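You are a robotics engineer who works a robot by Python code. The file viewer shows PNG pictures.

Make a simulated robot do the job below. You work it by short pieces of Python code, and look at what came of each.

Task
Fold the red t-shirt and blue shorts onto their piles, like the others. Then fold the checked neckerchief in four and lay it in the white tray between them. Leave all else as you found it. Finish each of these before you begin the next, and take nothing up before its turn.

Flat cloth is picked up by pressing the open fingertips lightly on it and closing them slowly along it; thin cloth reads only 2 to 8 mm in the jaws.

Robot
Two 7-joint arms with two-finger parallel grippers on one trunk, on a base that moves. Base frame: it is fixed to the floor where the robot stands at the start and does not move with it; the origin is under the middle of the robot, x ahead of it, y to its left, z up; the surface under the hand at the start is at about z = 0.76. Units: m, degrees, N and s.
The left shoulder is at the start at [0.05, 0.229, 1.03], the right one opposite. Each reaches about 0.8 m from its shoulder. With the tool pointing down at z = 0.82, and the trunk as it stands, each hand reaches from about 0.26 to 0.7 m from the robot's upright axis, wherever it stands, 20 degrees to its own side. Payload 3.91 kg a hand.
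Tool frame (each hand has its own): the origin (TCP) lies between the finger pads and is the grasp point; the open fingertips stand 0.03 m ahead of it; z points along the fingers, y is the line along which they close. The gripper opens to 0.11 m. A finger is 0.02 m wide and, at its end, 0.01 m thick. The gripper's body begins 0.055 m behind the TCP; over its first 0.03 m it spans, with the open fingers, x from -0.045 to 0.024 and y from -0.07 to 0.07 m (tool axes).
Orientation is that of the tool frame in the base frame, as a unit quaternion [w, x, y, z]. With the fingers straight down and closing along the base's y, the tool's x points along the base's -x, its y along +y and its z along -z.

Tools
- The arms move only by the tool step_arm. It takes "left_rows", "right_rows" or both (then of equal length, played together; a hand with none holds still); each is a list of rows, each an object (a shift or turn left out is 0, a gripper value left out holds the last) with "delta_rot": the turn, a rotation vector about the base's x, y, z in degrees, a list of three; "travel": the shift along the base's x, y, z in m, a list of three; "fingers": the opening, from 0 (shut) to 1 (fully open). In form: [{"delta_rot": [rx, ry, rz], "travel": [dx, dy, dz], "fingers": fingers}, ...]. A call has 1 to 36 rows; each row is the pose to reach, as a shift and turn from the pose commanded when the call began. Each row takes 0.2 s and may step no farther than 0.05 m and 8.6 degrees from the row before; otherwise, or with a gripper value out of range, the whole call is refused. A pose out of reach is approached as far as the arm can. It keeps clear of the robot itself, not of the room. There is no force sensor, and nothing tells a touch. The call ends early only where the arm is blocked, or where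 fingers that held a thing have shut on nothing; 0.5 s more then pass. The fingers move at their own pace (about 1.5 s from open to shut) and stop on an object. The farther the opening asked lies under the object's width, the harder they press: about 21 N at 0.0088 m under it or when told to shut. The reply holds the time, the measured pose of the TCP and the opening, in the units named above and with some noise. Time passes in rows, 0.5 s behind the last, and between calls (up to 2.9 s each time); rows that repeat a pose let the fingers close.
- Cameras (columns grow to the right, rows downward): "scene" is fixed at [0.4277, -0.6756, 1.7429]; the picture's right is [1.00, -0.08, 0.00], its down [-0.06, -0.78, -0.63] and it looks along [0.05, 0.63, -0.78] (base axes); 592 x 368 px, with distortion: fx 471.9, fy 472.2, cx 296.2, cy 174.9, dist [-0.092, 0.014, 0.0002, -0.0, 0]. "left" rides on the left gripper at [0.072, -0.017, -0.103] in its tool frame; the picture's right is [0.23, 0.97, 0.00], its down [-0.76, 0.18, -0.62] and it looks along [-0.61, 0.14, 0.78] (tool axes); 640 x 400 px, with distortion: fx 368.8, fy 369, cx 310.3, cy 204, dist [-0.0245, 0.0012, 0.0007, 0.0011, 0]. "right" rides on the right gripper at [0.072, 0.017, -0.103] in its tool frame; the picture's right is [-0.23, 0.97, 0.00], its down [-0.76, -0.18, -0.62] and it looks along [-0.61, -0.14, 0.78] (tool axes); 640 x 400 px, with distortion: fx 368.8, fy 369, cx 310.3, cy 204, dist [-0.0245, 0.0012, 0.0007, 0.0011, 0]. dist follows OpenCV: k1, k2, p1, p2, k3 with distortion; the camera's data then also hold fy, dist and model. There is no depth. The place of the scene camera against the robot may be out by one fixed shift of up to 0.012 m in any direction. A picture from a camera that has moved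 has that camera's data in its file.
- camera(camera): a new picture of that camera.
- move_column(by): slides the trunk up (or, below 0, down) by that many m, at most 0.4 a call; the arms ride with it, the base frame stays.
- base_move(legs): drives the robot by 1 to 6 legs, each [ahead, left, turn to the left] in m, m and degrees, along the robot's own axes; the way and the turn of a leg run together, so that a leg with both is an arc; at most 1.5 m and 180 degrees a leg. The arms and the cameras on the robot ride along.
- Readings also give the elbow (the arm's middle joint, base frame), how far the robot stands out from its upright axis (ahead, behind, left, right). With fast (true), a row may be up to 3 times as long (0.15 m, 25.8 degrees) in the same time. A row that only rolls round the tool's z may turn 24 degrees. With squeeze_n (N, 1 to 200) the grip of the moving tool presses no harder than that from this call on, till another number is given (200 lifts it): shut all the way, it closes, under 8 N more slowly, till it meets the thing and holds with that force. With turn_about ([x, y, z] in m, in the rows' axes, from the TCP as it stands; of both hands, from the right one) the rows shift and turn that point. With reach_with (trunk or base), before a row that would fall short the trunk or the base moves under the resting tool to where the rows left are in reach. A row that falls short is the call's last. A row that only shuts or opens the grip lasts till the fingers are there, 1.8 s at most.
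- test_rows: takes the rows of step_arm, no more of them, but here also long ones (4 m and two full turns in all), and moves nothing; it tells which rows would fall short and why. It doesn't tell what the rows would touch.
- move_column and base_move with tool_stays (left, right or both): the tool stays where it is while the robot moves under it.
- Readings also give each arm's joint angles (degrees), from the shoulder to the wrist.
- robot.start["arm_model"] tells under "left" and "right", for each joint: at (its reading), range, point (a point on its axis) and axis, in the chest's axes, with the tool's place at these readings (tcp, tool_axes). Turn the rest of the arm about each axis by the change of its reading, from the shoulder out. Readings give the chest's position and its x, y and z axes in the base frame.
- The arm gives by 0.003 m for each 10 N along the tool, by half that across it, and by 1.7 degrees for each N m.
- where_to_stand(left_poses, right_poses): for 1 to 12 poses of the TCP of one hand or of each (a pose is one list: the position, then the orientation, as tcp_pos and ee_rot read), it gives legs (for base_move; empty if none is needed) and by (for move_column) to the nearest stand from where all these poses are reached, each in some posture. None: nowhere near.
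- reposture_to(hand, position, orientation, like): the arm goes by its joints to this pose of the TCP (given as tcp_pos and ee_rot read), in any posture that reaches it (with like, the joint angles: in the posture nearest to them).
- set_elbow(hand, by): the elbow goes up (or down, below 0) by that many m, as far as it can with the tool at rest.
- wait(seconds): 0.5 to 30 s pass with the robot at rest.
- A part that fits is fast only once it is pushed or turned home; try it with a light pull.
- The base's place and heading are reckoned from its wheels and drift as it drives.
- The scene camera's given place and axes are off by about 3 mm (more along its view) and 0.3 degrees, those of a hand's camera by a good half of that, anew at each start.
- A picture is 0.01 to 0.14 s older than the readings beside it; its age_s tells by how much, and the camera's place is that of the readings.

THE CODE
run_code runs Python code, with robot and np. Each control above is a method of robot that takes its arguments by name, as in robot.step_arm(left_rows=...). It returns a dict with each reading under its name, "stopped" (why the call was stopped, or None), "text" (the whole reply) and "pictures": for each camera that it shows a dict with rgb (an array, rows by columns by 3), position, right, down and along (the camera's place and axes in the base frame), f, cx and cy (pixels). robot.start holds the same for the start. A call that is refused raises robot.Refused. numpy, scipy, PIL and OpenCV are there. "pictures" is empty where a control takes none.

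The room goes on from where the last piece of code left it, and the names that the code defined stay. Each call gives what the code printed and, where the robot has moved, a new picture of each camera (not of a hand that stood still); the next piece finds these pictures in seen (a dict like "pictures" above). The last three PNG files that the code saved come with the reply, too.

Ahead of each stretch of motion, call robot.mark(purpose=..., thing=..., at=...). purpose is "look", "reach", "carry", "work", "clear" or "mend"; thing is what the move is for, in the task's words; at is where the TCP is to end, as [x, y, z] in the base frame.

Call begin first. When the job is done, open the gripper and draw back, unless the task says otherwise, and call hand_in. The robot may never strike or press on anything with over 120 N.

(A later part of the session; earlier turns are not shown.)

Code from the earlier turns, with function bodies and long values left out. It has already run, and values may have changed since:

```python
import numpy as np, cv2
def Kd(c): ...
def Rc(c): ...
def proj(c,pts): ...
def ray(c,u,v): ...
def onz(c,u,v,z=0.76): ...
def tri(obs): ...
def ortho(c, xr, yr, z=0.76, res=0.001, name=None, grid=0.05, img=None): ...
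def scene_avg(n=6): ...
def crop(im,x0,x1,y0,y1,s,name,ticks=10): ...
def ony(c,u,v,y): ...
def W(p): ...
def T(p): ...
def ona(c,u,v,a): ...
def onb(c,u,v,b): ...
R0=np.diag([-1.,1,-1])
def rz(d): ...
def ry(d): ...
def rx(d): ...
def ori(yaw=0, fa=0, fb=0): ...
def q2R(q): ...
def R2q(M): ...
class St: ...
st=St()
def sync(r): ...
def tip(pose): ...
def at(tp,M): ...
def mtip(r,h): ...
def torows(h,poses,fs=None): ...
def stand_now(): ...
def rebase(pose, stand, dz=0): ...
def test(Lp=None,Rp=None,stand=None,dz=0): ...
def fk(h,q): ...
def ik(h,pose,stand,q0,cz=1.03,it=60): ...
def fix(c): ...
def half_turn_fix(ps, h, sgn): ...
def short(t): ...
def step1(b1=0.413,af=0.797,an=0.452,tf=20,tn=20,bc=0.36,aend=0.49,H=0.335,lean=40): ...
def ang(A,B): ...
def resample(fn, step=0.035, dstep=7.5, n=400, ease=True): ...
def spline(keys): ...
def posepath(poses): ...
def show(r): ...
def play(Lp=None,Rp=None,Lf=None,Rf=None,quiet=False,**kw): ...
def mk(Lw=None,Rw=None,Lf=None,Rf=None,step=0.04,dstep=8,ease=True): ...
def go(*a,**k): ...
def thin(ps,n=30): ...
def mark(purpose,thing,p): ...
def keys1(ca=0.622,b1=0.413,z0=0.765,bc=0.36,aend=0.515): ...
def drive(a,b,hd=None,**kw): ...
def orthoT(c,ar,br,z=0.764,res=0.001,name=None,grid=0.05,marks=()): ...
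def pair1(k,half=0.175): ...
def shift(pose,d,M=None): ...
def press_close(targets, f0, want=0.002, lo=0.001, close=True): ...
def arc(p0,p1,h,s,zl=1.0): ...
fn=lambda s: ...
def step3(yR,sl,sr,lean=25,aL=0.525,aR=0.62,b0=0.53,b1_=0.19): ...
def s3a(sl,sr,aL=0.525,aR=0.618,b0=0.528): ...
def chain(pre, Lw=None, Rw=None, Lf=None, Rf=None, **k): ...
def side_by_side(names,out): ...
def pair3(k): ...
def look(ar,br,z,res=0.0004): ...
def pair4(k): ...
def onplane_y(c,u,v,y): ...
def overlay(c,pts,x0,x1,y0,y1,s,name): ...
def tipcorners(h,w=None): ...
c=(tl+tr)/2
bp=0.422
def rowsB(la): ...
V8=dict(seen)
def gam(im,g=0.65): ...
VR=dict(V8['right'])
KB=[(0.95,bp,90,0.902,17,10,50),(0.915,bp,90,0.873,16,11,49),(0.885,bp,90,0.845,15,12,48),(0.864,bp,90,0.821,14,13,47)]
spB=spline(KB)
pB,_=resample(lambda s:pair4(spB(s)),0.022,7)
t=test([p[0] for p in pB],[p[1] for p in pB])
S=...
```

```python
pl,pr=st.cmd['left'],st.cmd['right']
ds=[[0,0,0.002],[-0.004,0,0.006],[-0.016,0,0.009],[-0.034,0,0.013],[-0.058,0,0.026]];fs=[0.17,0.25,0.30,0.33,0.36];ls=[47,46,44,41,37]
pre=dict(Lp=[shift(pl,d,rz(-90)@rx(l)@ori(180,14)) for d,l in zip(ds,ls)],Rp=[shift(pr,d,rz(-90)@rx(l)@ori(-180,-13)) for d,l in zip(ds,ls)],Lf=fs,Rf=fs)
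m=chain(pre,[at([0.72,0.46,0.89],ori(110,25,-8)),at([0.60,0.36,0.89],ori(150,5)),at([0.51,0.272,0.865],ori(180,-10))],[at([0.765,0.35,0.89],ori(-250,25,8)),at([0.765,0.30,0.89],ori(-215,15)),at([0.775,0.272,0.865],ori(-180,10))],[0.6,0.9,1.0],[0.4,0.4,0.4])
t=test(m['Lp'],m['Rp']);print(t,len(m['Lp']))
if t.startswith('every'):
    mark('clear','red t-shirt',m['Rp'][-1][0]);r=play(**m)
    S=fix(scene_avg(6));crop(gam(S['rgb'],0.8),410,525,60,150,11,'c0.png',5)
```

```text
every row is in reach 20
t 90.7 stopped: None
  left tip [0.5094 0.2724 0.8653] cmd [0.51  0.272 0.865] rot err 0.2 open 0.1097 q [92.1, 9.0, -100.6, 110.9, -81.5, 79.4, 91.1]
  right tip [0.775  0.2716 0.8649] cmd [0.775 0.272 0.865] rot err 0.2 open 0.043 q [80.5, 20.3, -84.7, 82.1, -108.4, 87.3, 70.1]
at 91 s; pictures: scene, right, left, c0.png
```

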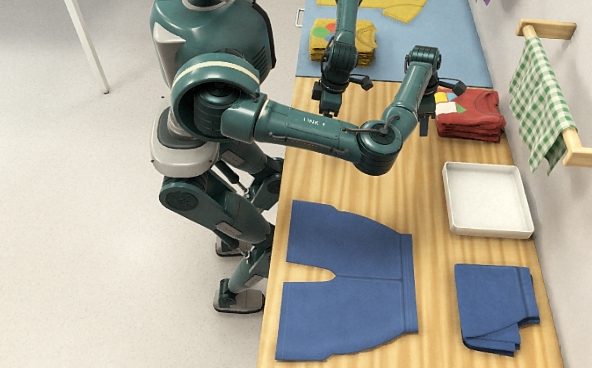

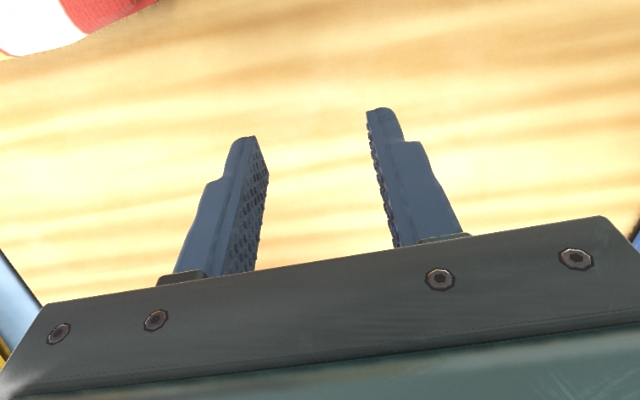

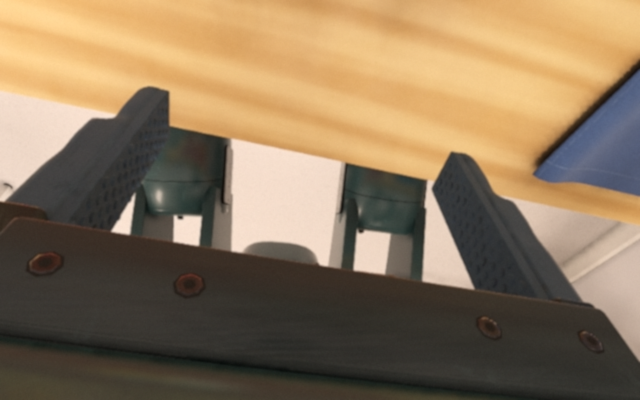

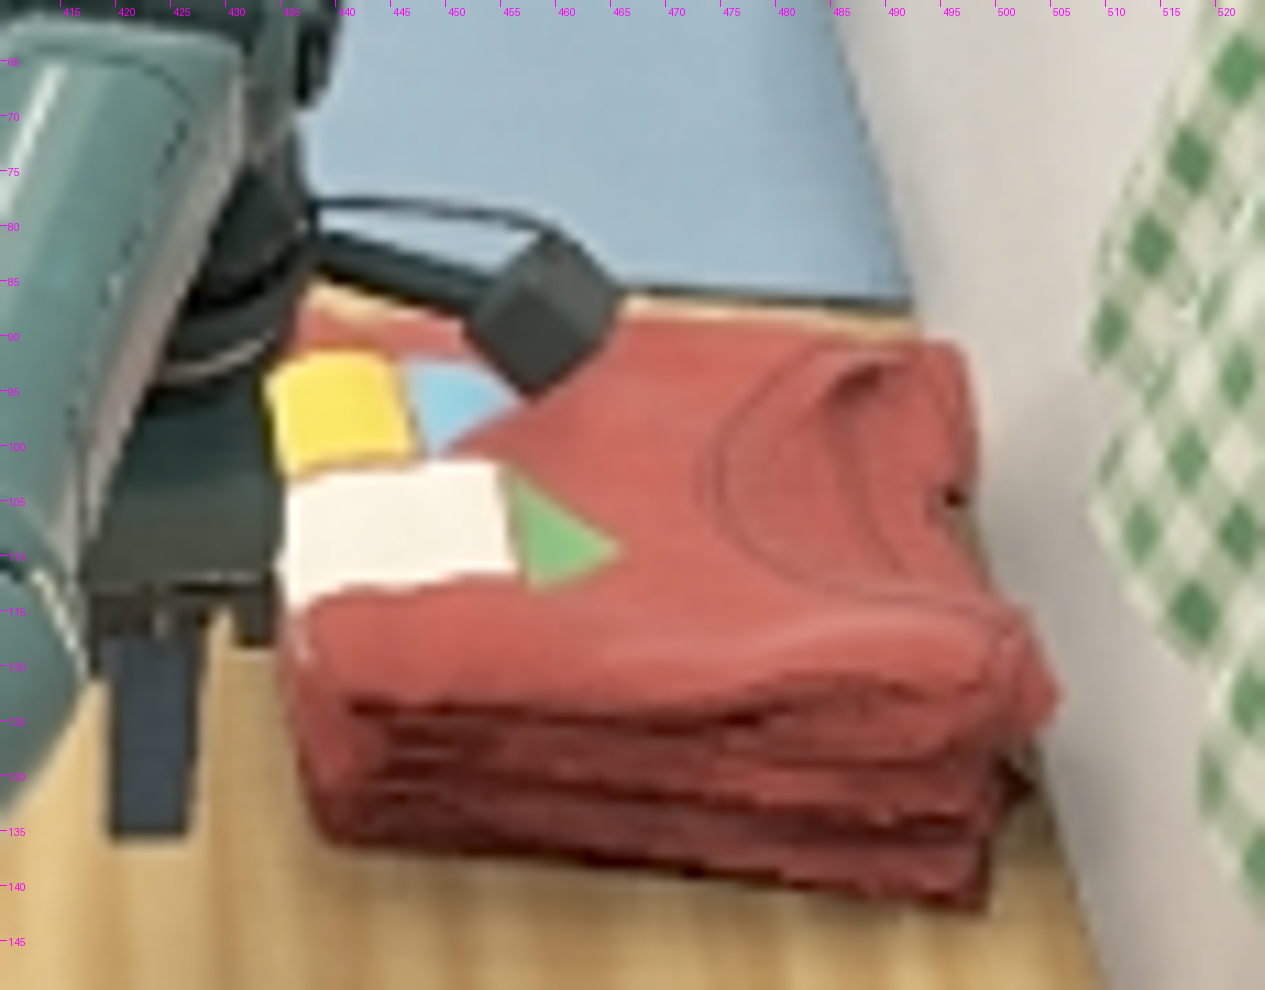

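```python
def pairV(k,half=0.133):
    ca,cb,phi,z,tn,tf,lb=k
    Q=rz(phi)@rx(lb);e=rz(phi)@np.array([half,0,0]);c=np.array([ca,cb,z])
    return at(c-e,Q@ori(180,-tn)),at(c+e,Q@ori(-180,tf))
def keysV(bt,be,ca=0.597,cb=-0.118,da=0.0):
    return [(ca,cb,0,0.80,10,10,0),(ca,cb,0,0.763,10,10,0),(ca+da/2,(cb+bt)/2,0,0.87,10,12,0),(ca+da,bt,0,0.94,10,12,0),(ca+da,(bt+be)/2,0,0.85,10,12,-15),(ca+da,be,0,0.775,10,12,-28)]
for bt,be,sd in [(-0.2,-0.01,(0.16,-0.08,9)),(-0.2,-0.01,(0.16,-0.10,9)),(-0.2,-0.01,(0.17,-0.06,0)),(-0.24,-0.05,(0.16,-0.10,4)),(-0.16,0.03,(0.17,-0.06,9)),(-0.24,-0.05,(0.16,-0.13,9))]:
    ps=[pairV(k) for k in keysV(bt,be,da=0.02)]
    print(bt,be,sd,short(test([p[0] for p in ps],[p[1] for p in ps],sd)))
```

```text
-0.2 -0.01 (0.16, -0.08, 9) right hand would fall short: row 6 (row 6: joint 2 at its end ; short by 0.012 m and 1.0 degrees
-0.2 -0.01 (0.16, -0.1, 9) right hand would fall short: row 6 (row 6: joint 2 at its end ; short by 0.027 m and 3.0 degrees
-0.2 -0.01 (0.17, -0.06, 0) right hand would fall short: row 6 (row 6: joint 2 at its end ; short by 0.033 m and 3.0 degrees
-0.24 -0.05 (0.16, -0.1, 4) right hand would fall short: row 6 (row 6: joint 2 at its end ; short by 0.022 m and 2.0 degrees
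-0.16 0.03 (0.17, -0.06, 9) right hand would fall short: row 6 (row 6: joint 2 at its end ; short by 0.019 m and 2.0 degrees
-0.24 -0.05 (0.16, -0.13, 9) right hand would fall short: row 6 (row 6: joint 2 at its end ; short by 0.019 m and 2.0 degrees
at 91 s; pictures: scene
```

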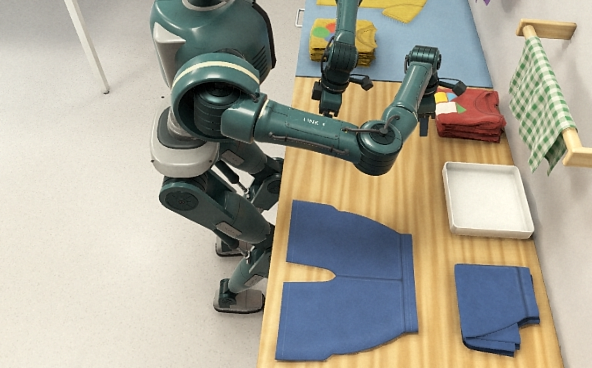

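```python
sd=(0.18,-0.07,8.8)
ps=[pairV(k) for k in keysV(-0.21,-0.025,da=0.01)];t=test([p[0] for p in ps],[p[1] for p in ps],sd);print(short(t))
if t.startswith('every'):
    mark('reach','blue shorts',[0.73,-0.118,0.80]);r=drive(0.18,-0.07);print(r['stopped'],stand_now());show(r)
    V9=look((0.40,0.80),(-0.36,0.12),0.764,res=0.0006)
    orthoT(V9['scene'],(0.38,1.08),(-0.35,0.65),name='o1.png',res=0.0008)
```

```text
OK
None (np.float64(0.1822935522040878), np.float64(-0.05972295057024157), np.float64(8.500000000000002))
t 94.1 stopped: None
  left tip [ 0.4618 -0.0478  0.8652] cmd [ 0.4618 -0.0478  0.8652] rot err 0.0 open 0.1097 q [92.1, 9.0, -100.5, 110.9, -81.6, 79.4, 91.0]
  right tip [ 0.7273 -0.0495  0.8652] cmd [ 0.7273 -0.0495  0.8652] rot err 0.0 open 0.043 q [80.5, 20.3, -84.7, 82.2, -108.4, 87.3, 70.3]
at 94 s; pictures: scene, right, left, right.png, o0.png, o1.png
```

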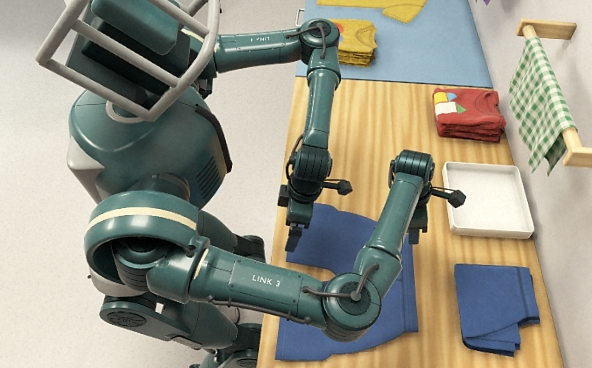

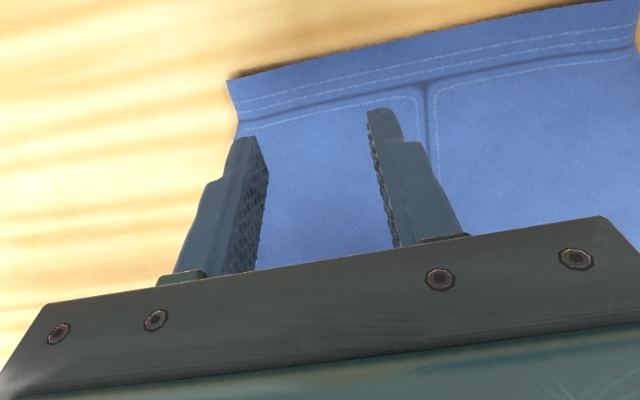

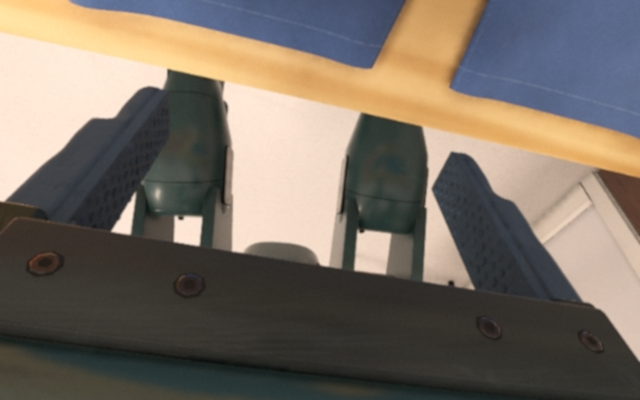

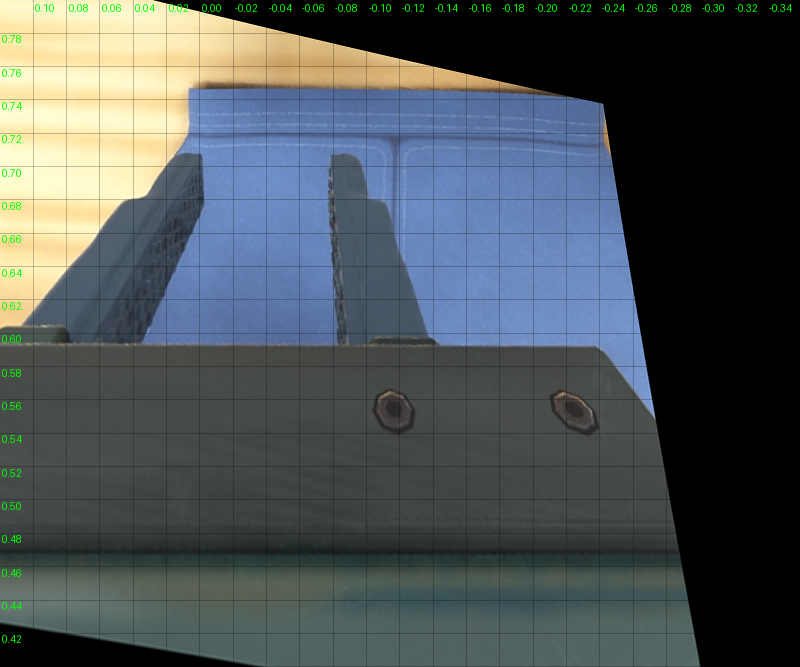

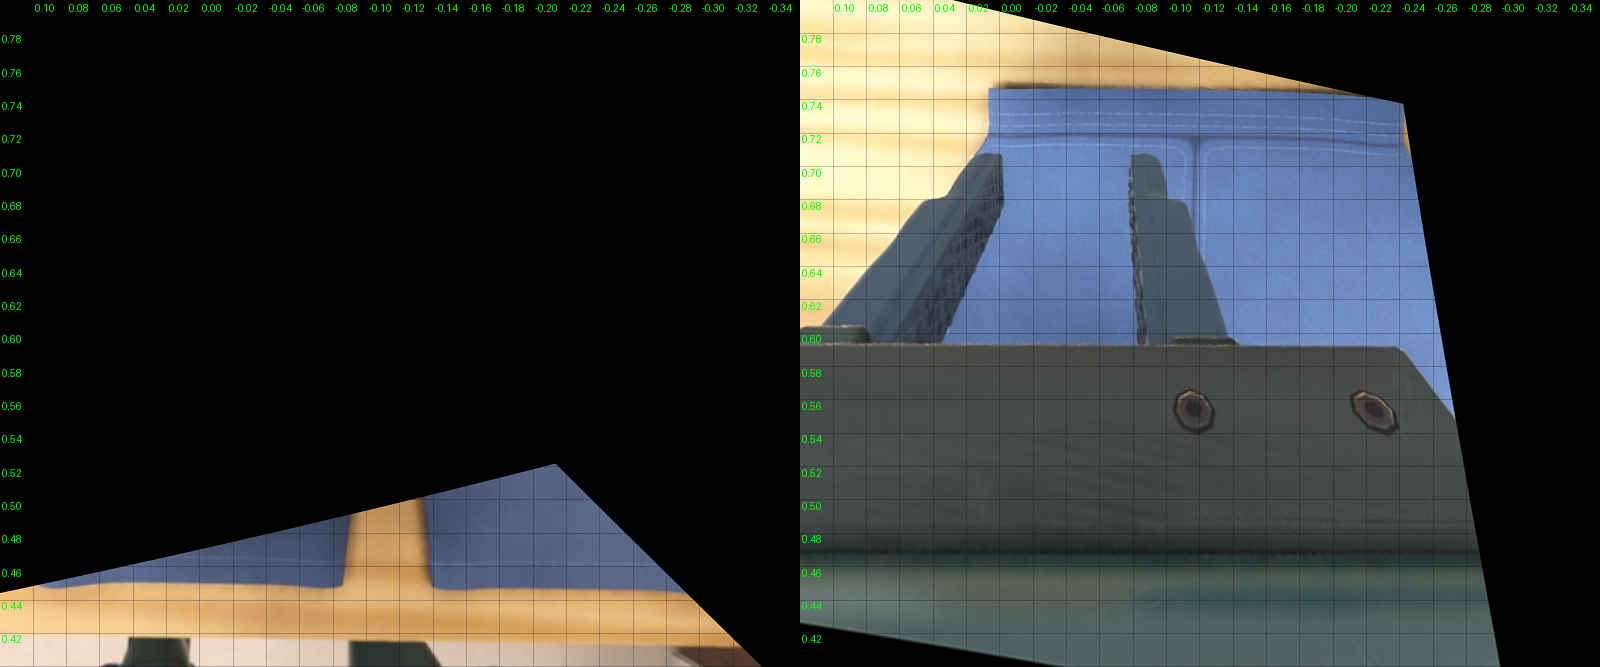

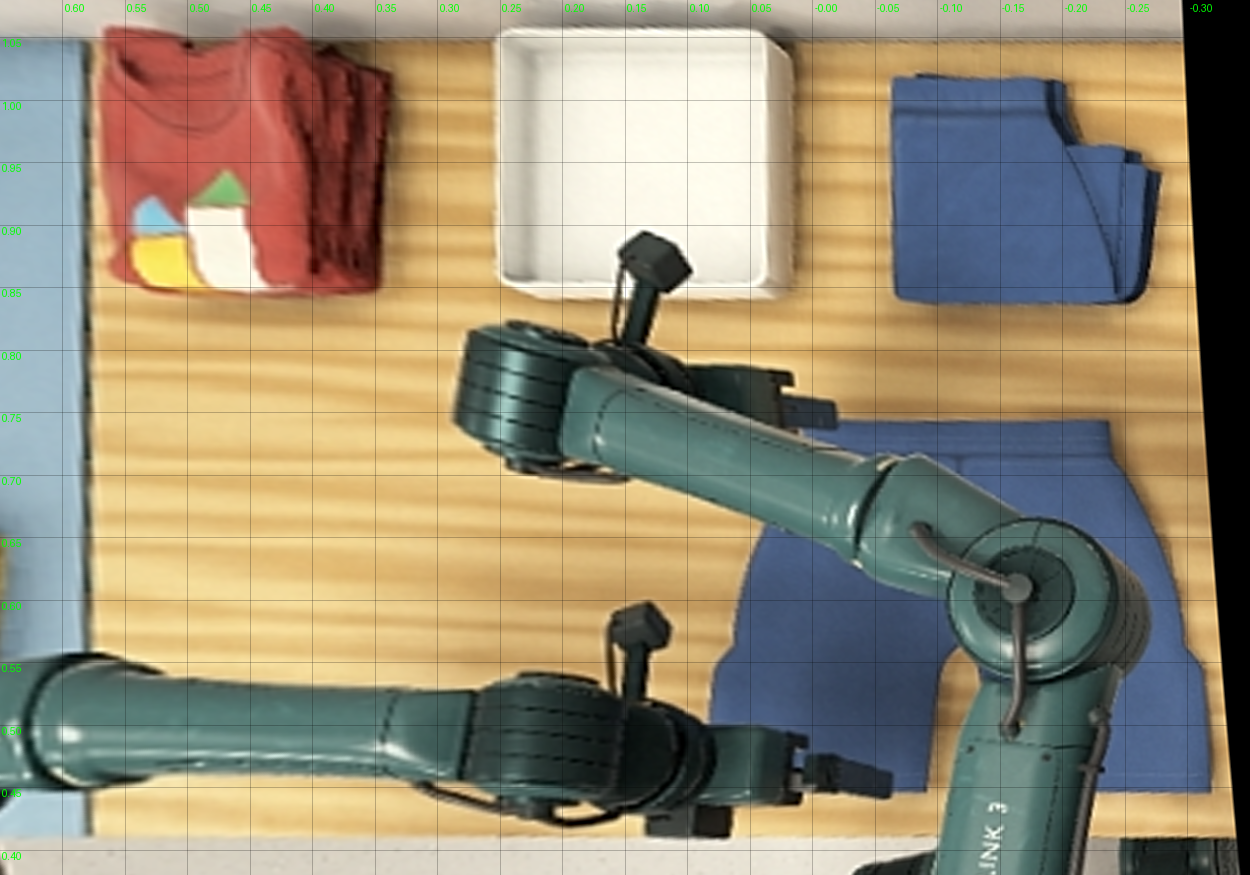

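```python
tg={'left':at([0.464,-0.112,0.762],ori(180,-10)),'right':at([0.729,-0.117,0.759],ori(-180,10))}
mark('reach','blue shorts',tg['right'][0])
m=mk([shift(tg['left'],[0,0.003,0.035]),shift(tg['left'],[0,0,0.008]),tg['left']],[shift(tg['right'],[0,0.003,0.035]),shift(tg['right'],[0,0,0.008]),tg['right']],1.0,0.42,step=0.028)
t=test(m['Lp'],m['Rp']);print(t)
r=play(**m)
give={h:mtip(r,h)[2]-tip(st.cmd[h])[2] for h in tg};print(give)
if all(g>0.001 for g in give.values()):
    fl=[0.92,0.84,0.76,0.68,0.60,0.52,0.46,0.40]
    r=play([shift(st.cmd['left'],[0,0,give['left']-0.0025])]*8,[shift(st.cmd['right'],[0,0,give['right']-0.002])]*8,fl,[0.42]*4+[0.36,0.30,0.24,0.18])
```

```text
every row is in reach
t 95.6 stopped: None
  left tip [ 0.4643 -0.1131  0.7654] cmd [ 0.464 -0.112  0.762] rot err 0.3 open 0.1095 q [80.8, -4.6, -108.9, 94.3, -90.4, 72.3, 90.4]
  right tip [ 0.7292 -0.1174  0.7625] cmd [ 0.729 -0.117  0.759] rot err 0.4 open 0.046 q [70.6, 29.3, -88.8, 83.6, -115.4, 75.6, 65.7]
{'left': np.float64(0.0033555470683981348), 'right': np.float64(0.0034782248676930028)}
t 98.6 stopped: None
  left tip [ 0.4646 -0.1139  0.7656] cmd [ 0.464  -0.112   0.7629] rot err 0.5 open 0.0437 q [80.9, -4.6, -108.8, 94.5, -90.6, 72.2, 90.6]
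  right tip [ 0.7293 -0.1168  0.7627] cmd [ 0.729  -0.117   0.7605] rot err 0.3 open 0.02 q [70.6, 29.3, -88.7, 83.7, -115.5, 75.8, 66.1]
at 99 s; pictures: scene, right, left
```

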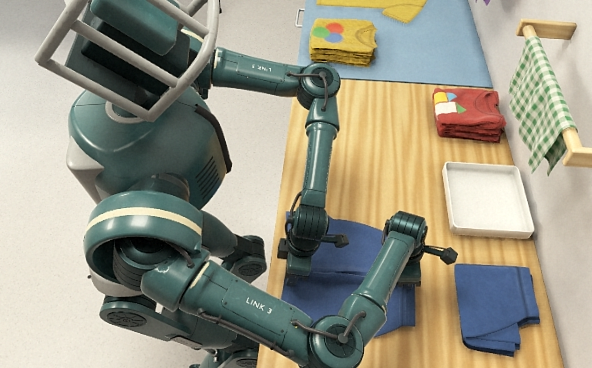

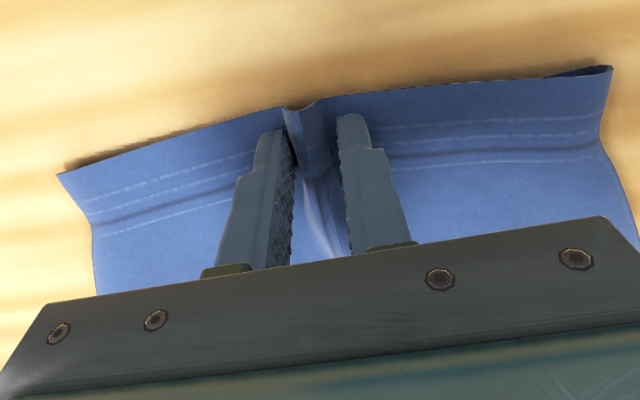

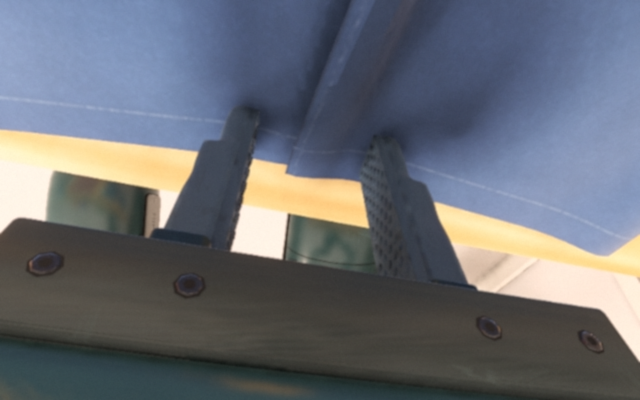

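```python
fl=[0.34,0.28,0.22,0.17,0.12,0.0,0.0];fr=[0.18,0.18,0.15,0.12,0.12,0.0,0.0]
r=play([st.cmd['left']]*7,[st.cmd['right']]*7,fl,[0.18,0.18,0.18,0.12,0.12,0,0])
crop(gam(robot.camera(camera='left')['pictures']['left']['rgb'],0.8),200,440,0,240,4,'c0.png',20)
```

```text
t 106.0 stopped: None
  left tip [ 0.4646 -0.1133  0.7656] cmd [ 0.464  -0.112   0.7629] rot err 0.4 open 0.0074 q [81.0, -4.8, -108.9, 94.4, -90.6, 72.4, 90.7]
  right tip [ 0.7298 -0.1166  0.7633] cmd [ 0.729  -0.117   0.7605] rot err 0.5 open 0.0048 q [70.6, 29.3, -88.6, 83.6, -115.2, 75.6, 65.4]
at 106 s; pictures: scene, right, left, c0.png
```

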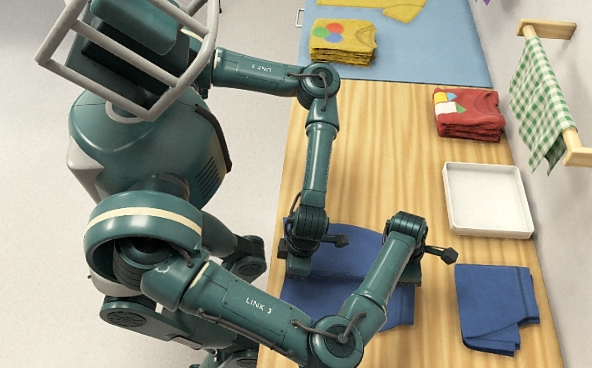

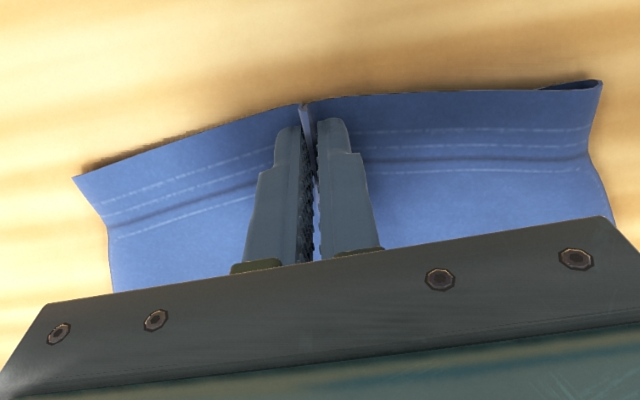

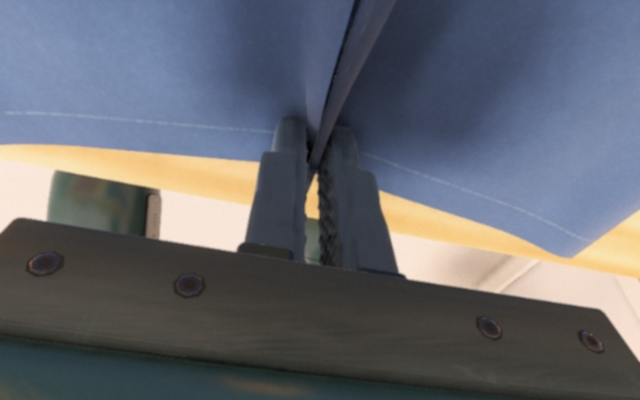

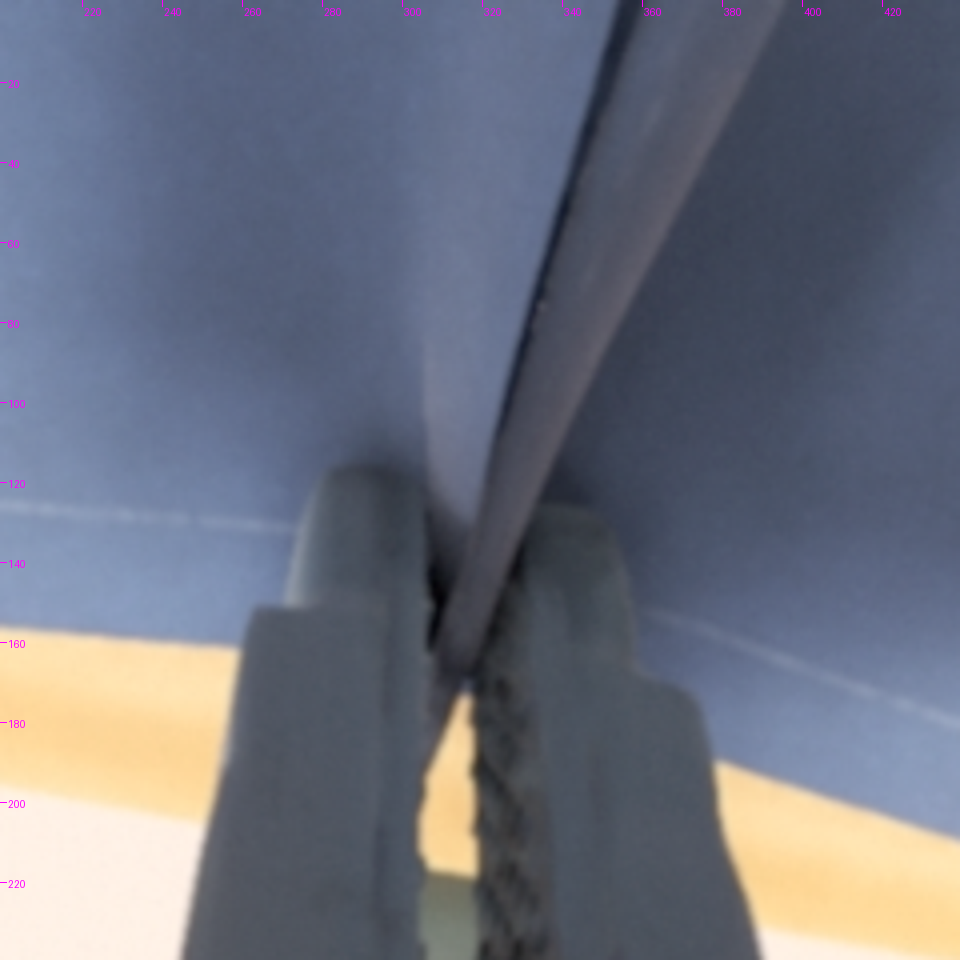

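```python
tl,tr=mtip(r,'left'),mtip(r,'right');cV=(tl+tr)/2;dV=(tr-tl)/2
def pairV(k):
    ca,cb,phi,z,tn,tf,lb=k
    Q=rz(phi)@rx(lb);e=rz(phi)@dV;c=np.array([ca,cb,z])
    return at(c-e,Q@ori(180,-tn)),at(c+e,Q@ori(-180,tf))
KA=[(cV[0],cV[1],0,cV[2],10,10,0),(cV[0]+0.004,cV[1]-0.005,0,0.83,10,10,0),(cV[0]+0.015,-0.15,0,0.91,10,10,0),(cV[0]+0.025,-0.205,0,0.955,10,10,0)]
KB=[KA[-1],(cV[0]+0.025,-0.17,0,0.90,10,11,-8),(cV[0]+0.025,-0.10,0,0.838,10,13,-18),(cV[0]+0.025,-0.025,0,0.775,10,15,-28)]
spA=spline(KA);pA,_=resample(lambda s:pairV(spA(s)),0.03,7);spB=spline(KB);pB,_=resample(lambda s:pairV(spB(s)),0.024,7)
t=test([p[0] for p in pA+pB],[p[1] for p in pA+pB]);print(short(t))
if t.startswith('every'):
    mark('work','blue shorts',pB[-1][1][0]);r=play([p[0] for p in pA],[p[1] for p in pA])
```

```text
OK
t 108.3 stopped: None
  left tip [ 0.49   -0.2046  0.9568] cmd [ 0.4896 -0.2033  0.9562] rot err 0.2 open 0.0071 q [98.0, -19.4, -88.8, 76.2, -72.3, 90.9, 87.2]
  right tip [ 0.7546 -0.2076  0.9543] cmd [ 0.7548 -0.2067  0.9538] rot err 0.2 open 0.0046 q [87.0, 42.7, -78.0, 89.6, -100.4, 94.3, 54.1]
at 108 s; pictures: scene, right, left
```

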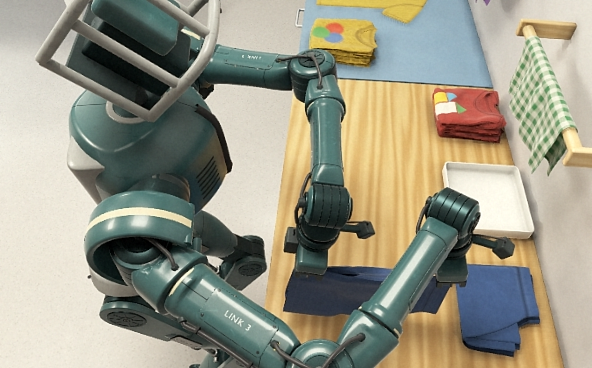

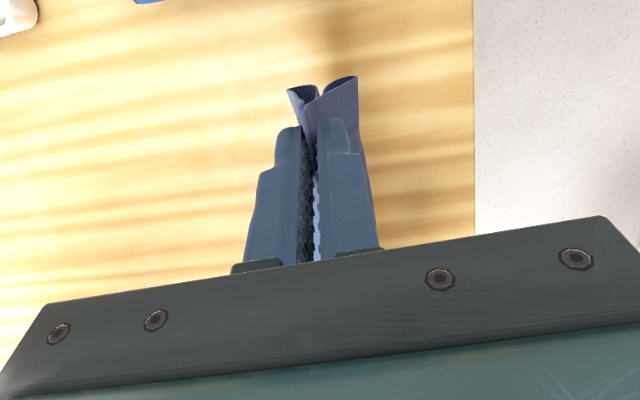

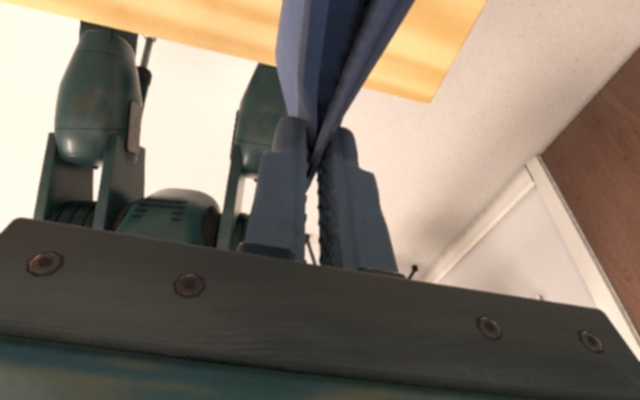

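```python
S=fix(scene_avg(3));print([onb(S,*p,-0.22).round(3) for p in[(285,310),(340,316),(437,314)]])
a1=cV[0]+0.025
for be in (-0.012,-0.02,-0.028):
    KB=[KA[-1],(a1,-0.203,0,0.922,10,10,-2),(a1,-0.155,0,0.885,10,11,-9),(a1,-0.09,0,0.833,10,13,-18),(a1,be,0,0.774,10,15,-26)]
    spB=spline(KB);pB,_=resample(lambda s:pairV(spB(s)),0.022,7)
    t=test([p[0] for p in pB],[p[1] for p in pB]);print(be,short(t))
    if t.startswith('every'):break
if t.startswith('every'):
    r=play([p[0] for p in pB],[p[1] for p in pB])
    S=fix(scene_avg(3));orthoT(S,(0.38,1.08),(-0.35,0.2),name='o1.png',res=0.0007)
```

```text
[array([ 0.459, -0.22 ,  0.787]), array([ 0.576, -0.22 ,  0.778]), array([ 0.772, -0.22 ,  0.823])]
-0.012 OK
t 115.3 stopped: None
  left tip [ 0.4896 -0.0108  0.7749] cmd [ 0.4896 -0.0103  0.7752] rot err 0.2 open 0.0071 q [73.2, 32.3, -101.4, 111.3, -91.3, 55.7, 63.9]
  right tip [ 0.7552 -0.0142  0.7724] cmd [ 0.7548 -0.0137  0.7728] rot err 0.4 open 0.0046 q [74.7, -10.2, -99.2, 40.4, -120.9, 90.0, 61.2]
at 115 s; pictures: scene, right, left, o1.png
```

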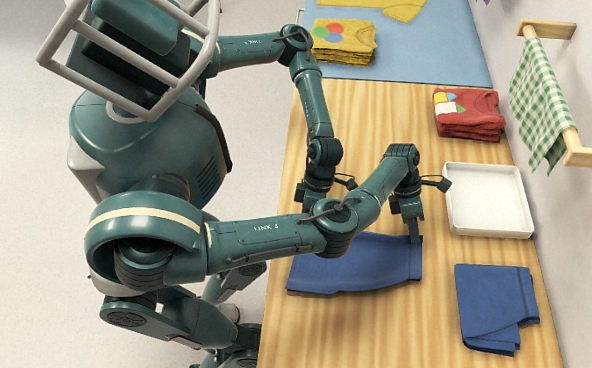

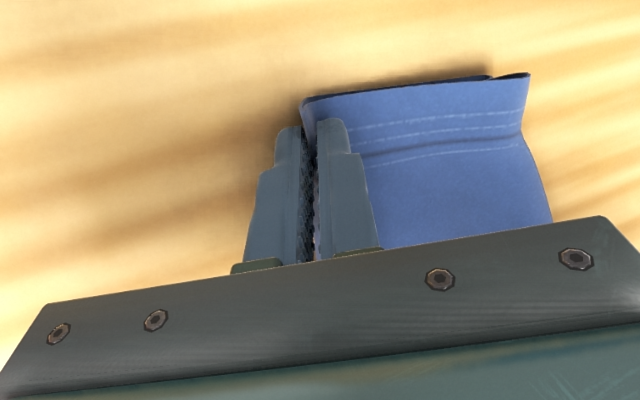

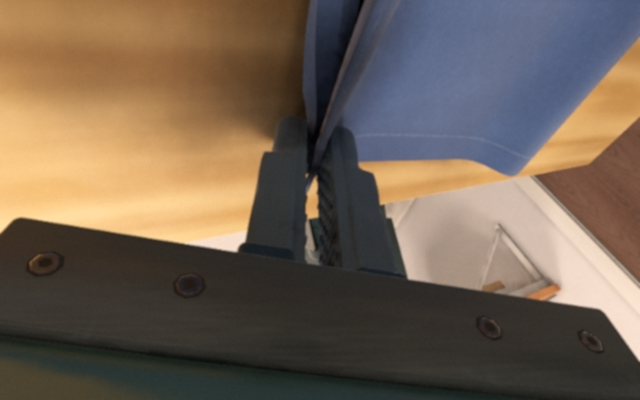

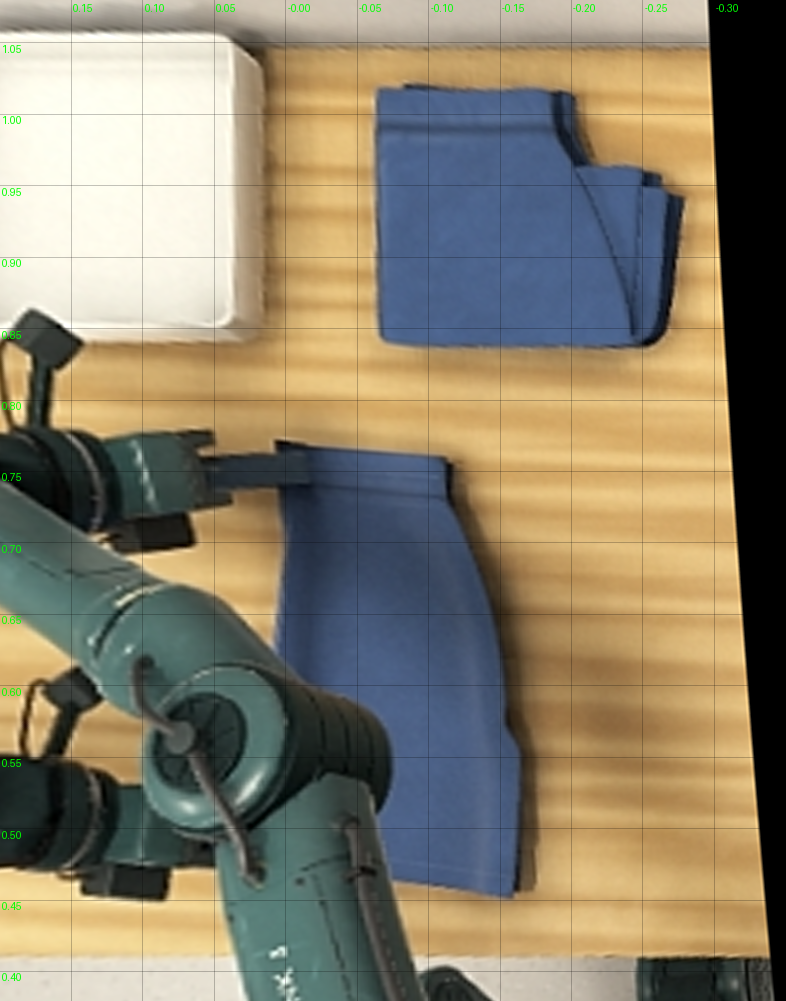

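```python
pl,pr=st.cmd['left'],st.cmd['right']
ds=[[0,0,0.001],[0,0.004,0.004],[0,0.013,0.009],[0,0.026,0.02]];fs=[0.18,0.28,0.33,0.38];ls=(-26,-25,-22,-18)
pre=dict(Lp=[shift(pl,d,ori(180,-10,l)) for d,l in zip(ds,ls)],Rp=[shift(pr,d,ori(-180,15,l)) for d,l in zip(ds,ls)],Lf=fs,Rf=fs)
def oS(yaw,splay,la=0,phi=0): return rz(phi)@ry(-la)@rx(splay)@rz(yaw)@R0   # splay: fingers toward +b
m=chain(pre,[at([0.50,0.02,0.84],ori(160,-5,-16)),at([0.55,0.01,0.85],ori(120,0,-20)),at([0.592,-0.003,0.83],oS(90,-20,0,-6))],[at([0.74,0.0,0.84],ori(-160,10,-6)),at([0.66,-0.10,0.85],ori(-125,5,10)),at([0.579,-0.122,0.83],oS(-90,20,0,-6))],0.42,0.42)
t=test(m['Lp'],m['Rp']);print(short(t),len(m['Lp']))
if t.startswith('every'):
    mark('reach','blue shorts',m['Rp'][-1][0]);r=play(**m)
    V10=look((0.42,0.80),(-0.22,0.10),0.768,res=0.0005)
    orthoT(V10['scene'],(0.38,1.08),(-0.35,0.2),name='o1.png',res=0.0007,z=0.768)
```

```text
OK 18
t 119.3 stopped: None
  left tip [ 0.5921 -0.0038  0.8296] cmd [ 0.592 -0.003  0.83 ] rot err 0.1 open 0.046 q [82.4, 26.1, -97.3, 99.2, -87.4, 63.6, -33.7]
  right tip [ 0.5787 -0.1228  0.8298] cmd [ 0.579 -0.122  0.83 ] rot err 0.5 open 0.0474 q [69.9, 52.9, -85.4, 121.8, -103.8, 67.0, -7.6]
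at 119 s; pictures: scene, right, left, right.png, o0.png, o1.png
```

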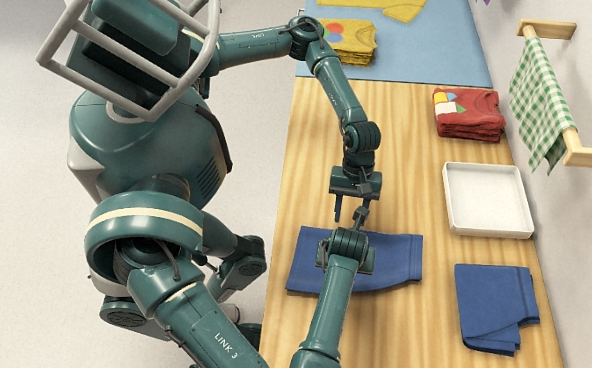

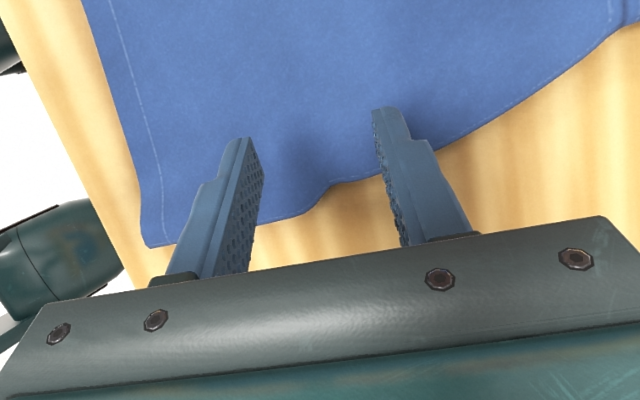

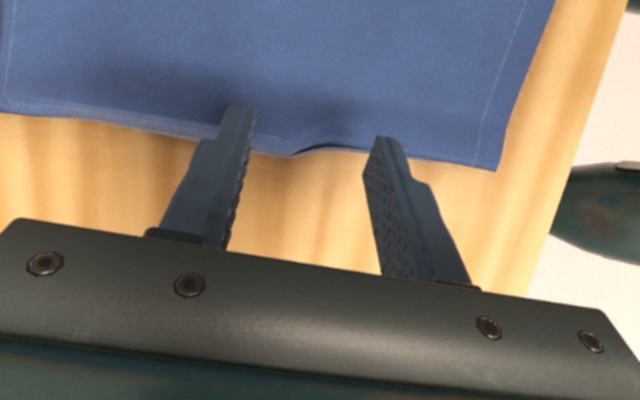

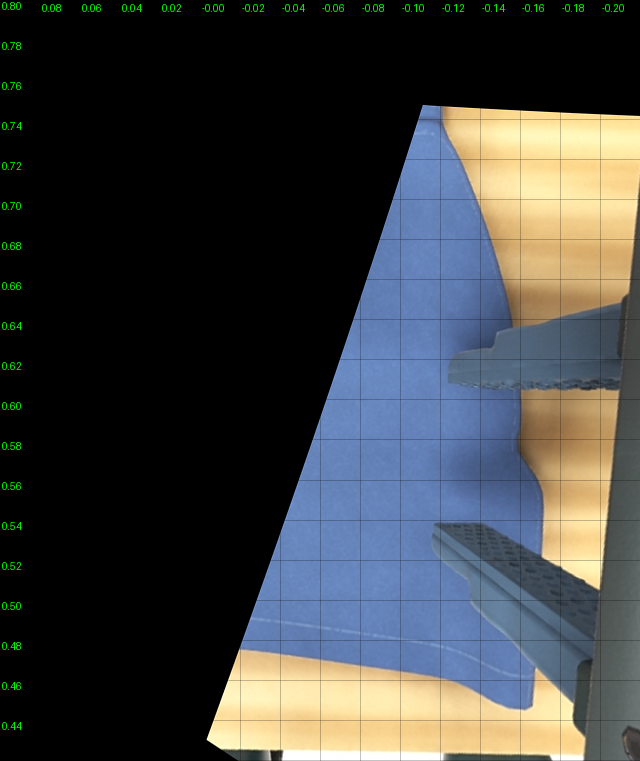

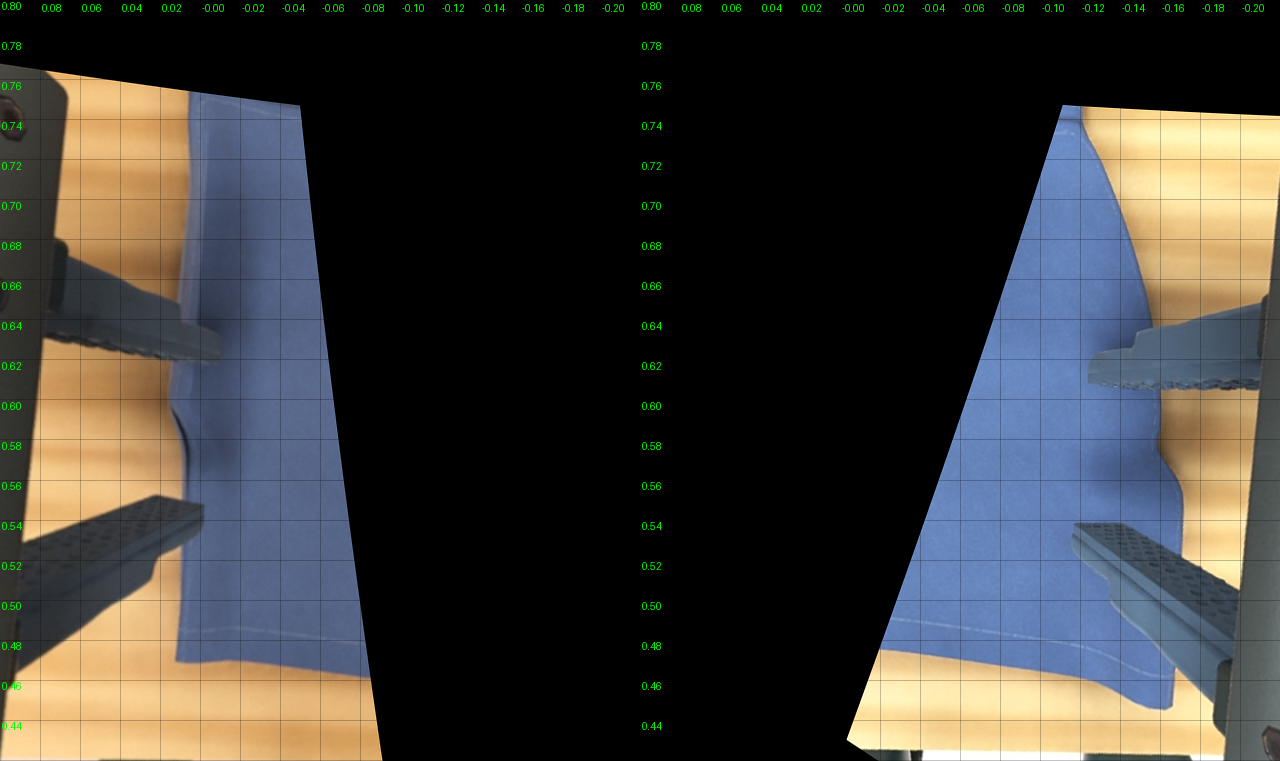

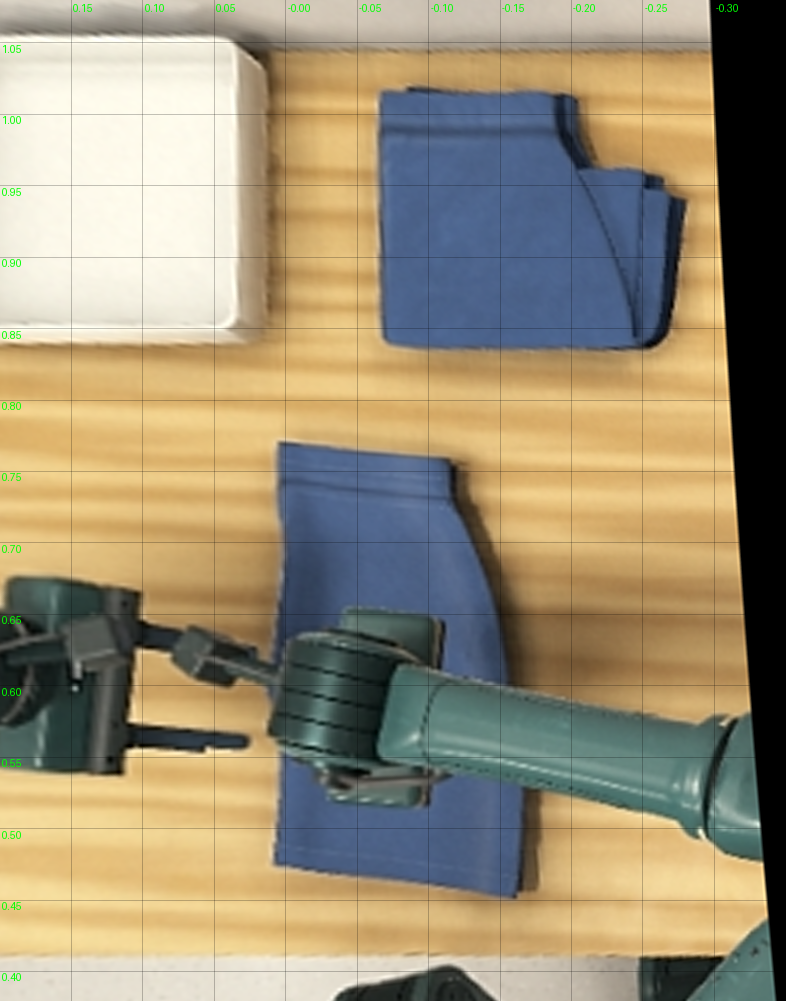

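```python
tg={'left':at([0.595,-0.011,0.765],oS(90,-20,0,-6)),'right':at([0.583,-0.126,0.763],oS(-90,20,0,-6))}
t=test([tg['left']],[tg['right']]);print(t)
if t.startswith('every'):
    mark('reach','blue shorts',tg['right'][0]);r=press_close(tg,0.42,want=0.003)
```

```text
every row is in reach
t 120.8 stopped: None
  left tip [ 0.5958 -0.0121  0.769 ] cmd [ 0.595 -0.011  0.765] rot err 0.6 open 0.0458 q [76.3, 23.1, -100.2, 93.5, -92.4, 58.4, -35.6]
  right tip [ 0.5828 -0.1257  0.7652] cmd [ 0.583 -0.126  0.763] rot err 0.2 open 0.0446 q [64.2, 51.3, -90.2, 116.0, -110.5, 59.4, -9.6]
t 123.6 stopped: None
  left tip [ 0.5948 -0.0126  0.7702] cmd [ 0.595 -0.011  0.766] rot err 0.3 open 0.0074 q [76.3, 23.1, -100.0, 93.5, -92.0, 58.7, -36.0]
  right tip [ 0.5835 -0.1252  0.7655] cmd [ 0.583  -0.126   0.7622] rot err 0.2 open 0.0106 q [64.2, 51.3, -90.1, 115.8, -110.1, 59.3, -10.3]
at 124 s; pictures: scene, right, left
```

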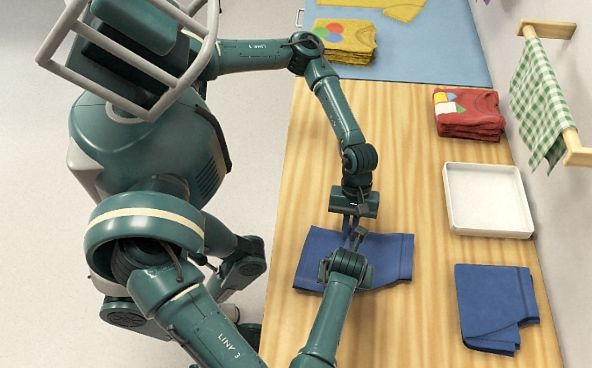

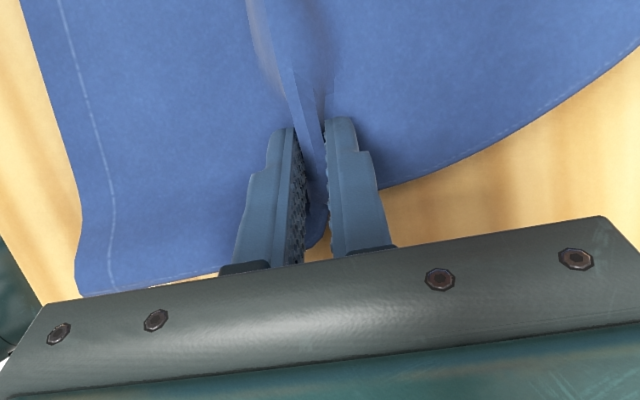

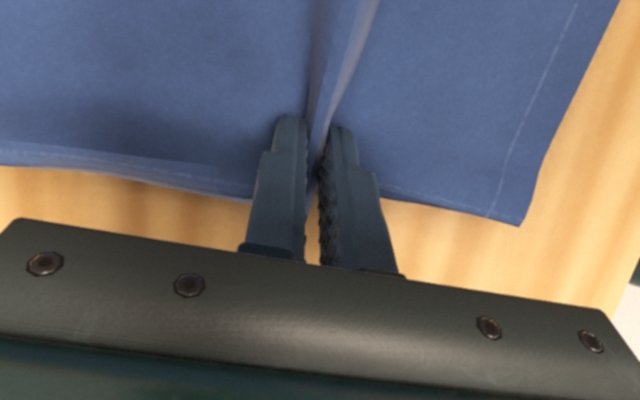

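```python
tl,tr=mtip(r,'left'),mtip(r,'right');cS=(tl+tr)/2;dS=rz(6)@((tl-tr)/2)
def pairS(k):
    ca,cb,phi,z,la=k
    e=rz(phi)@dS;c=np.array([ca,cb,z])
    return at(c+e,oS(90,-20,la,phi)),at(c-e,oS(-90,20,la,phi))
bS=-0.156
KA=[(cS[0],cS[1],-6,cS[2],0),(cS[0]+0.003,cS[1],-6,0.85,2),(cS[0]+0.03,cS[1]-0.02,-4,0.94,14),(0.70,-0.125,-1,0.975,32),(0.80,bS,0,0.975,46)]
KB=[KA[-1],(0.90,bS,0,0.968,56),(0.998,bS,0,0.948,62),(0.99,bS,0,0.925,60),(0.95,bS,0,0.885,56),(0.90,bS,0,0.84,51),(0.855,bS,0,0.805,46)]
spA=spline(KA);pA,_=resample(lambda s:pairS(spA(s)),0.032,7);pB=[pairS(k) for k in KB[1:]]
print(len(pA),short(test([p[0] for p in pA+pB],[p[1] for p in pA+pB])))
for sd in [(0.21,-0.06,8.5),(0.22,-0.07,0),(0.235,-0.06,8.5),(0.235,-0.06,0)]:
    q=[(rebase(a,sd),rebase(b,sd)) for a,b in pB];print(sd,short(test([p[0] for p in pA[:-3]+q],[p[1] for p in pA[:-3]+q])))
```

```text
13 left hand would fall short: row 15, 16, 17 (row 15: joint 2 at its end ; short by 0.049 m and 3.0 degrees
(0.21, -0.06, 8.5) left hand would fall short: row 12, 13, 14 (row 12: joint 2 at its end ; short by 0.02 m and 1.0 degrees
(0.22, -0.07, 0) OK
(0.235, -0.06, 8.5) OK
(0.235, -0.06, 0) OK
at 124 s; pictures: scene
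```

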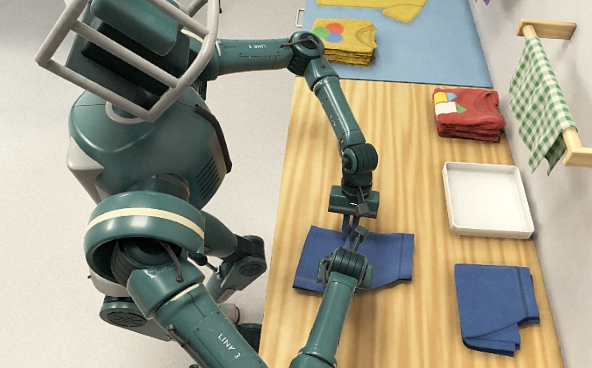

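```python
KA=[(cS[0],cS[1],-6,cS[2],0),(cS[0]+0.003,cS[1],-6,0.85,2),(cS[0]+0.025,cS[1]-0.02,-4,0.94,14),(0.68,-0.125,-1,0.975,32),(0.74,-0.15,0,0.975,44)]
spA=spline(KA);pA,_=resample(lambda s:pairS(spA(s)),0.032,7)
mark('carry','blue shorts',pairS((0.855,bS,0,0.805,46))[1][0])
r=play([p[0] for p in pA],[p[1] for p in pA])
if not r['stopped']:
    n=stand_now();r=drive(n[0]+0.06,n[1]);print(r['stopped'],stand_now());show(r)
```

```text
t 126.5 stopped: None
  left tip [ 0.7395 -0.0942  0.9773] cmd [ 0.7397 -0.0934  0.9774] rot err 0.2 open 0.0069 q [94.8, 12.0, -96.1, 94.5, -125.9, 54.9, -9.6]
  right tip [ 0.7401 -0.2067  0.9726] cmd [ 0.7403 -0.2066  0.9726] rot err 0.1 open 0.0092 q [78.4, 67.7, -78.2, 121.6, -123.4, 55.1, -27.3]
None (np.float64(0.24350219128653763), np.float64(-0.05923050598006436), np.float64(8.700000000000001))
t 127.7 stopped: None
  left tip [ 0.7983 -0.0944  0.9769] cmd [ 0.7983 -0.0944  0.9769] rot err 0.0 open 0.0069 q [94.8, 12.0, -96.0, 94.6, -125.9, 54.9, -9.6]
  right tip [ 0.7988 -0.2065  0.972 ] cmd [ 0.7988 -0.2065  0.972 ] rot err 0.0 open 0.0092 q [78.4, 67.7, -78.2, 121.6, -123.4, 55.2, -27.3]
at 128 s; pictures: scene, right, left
```

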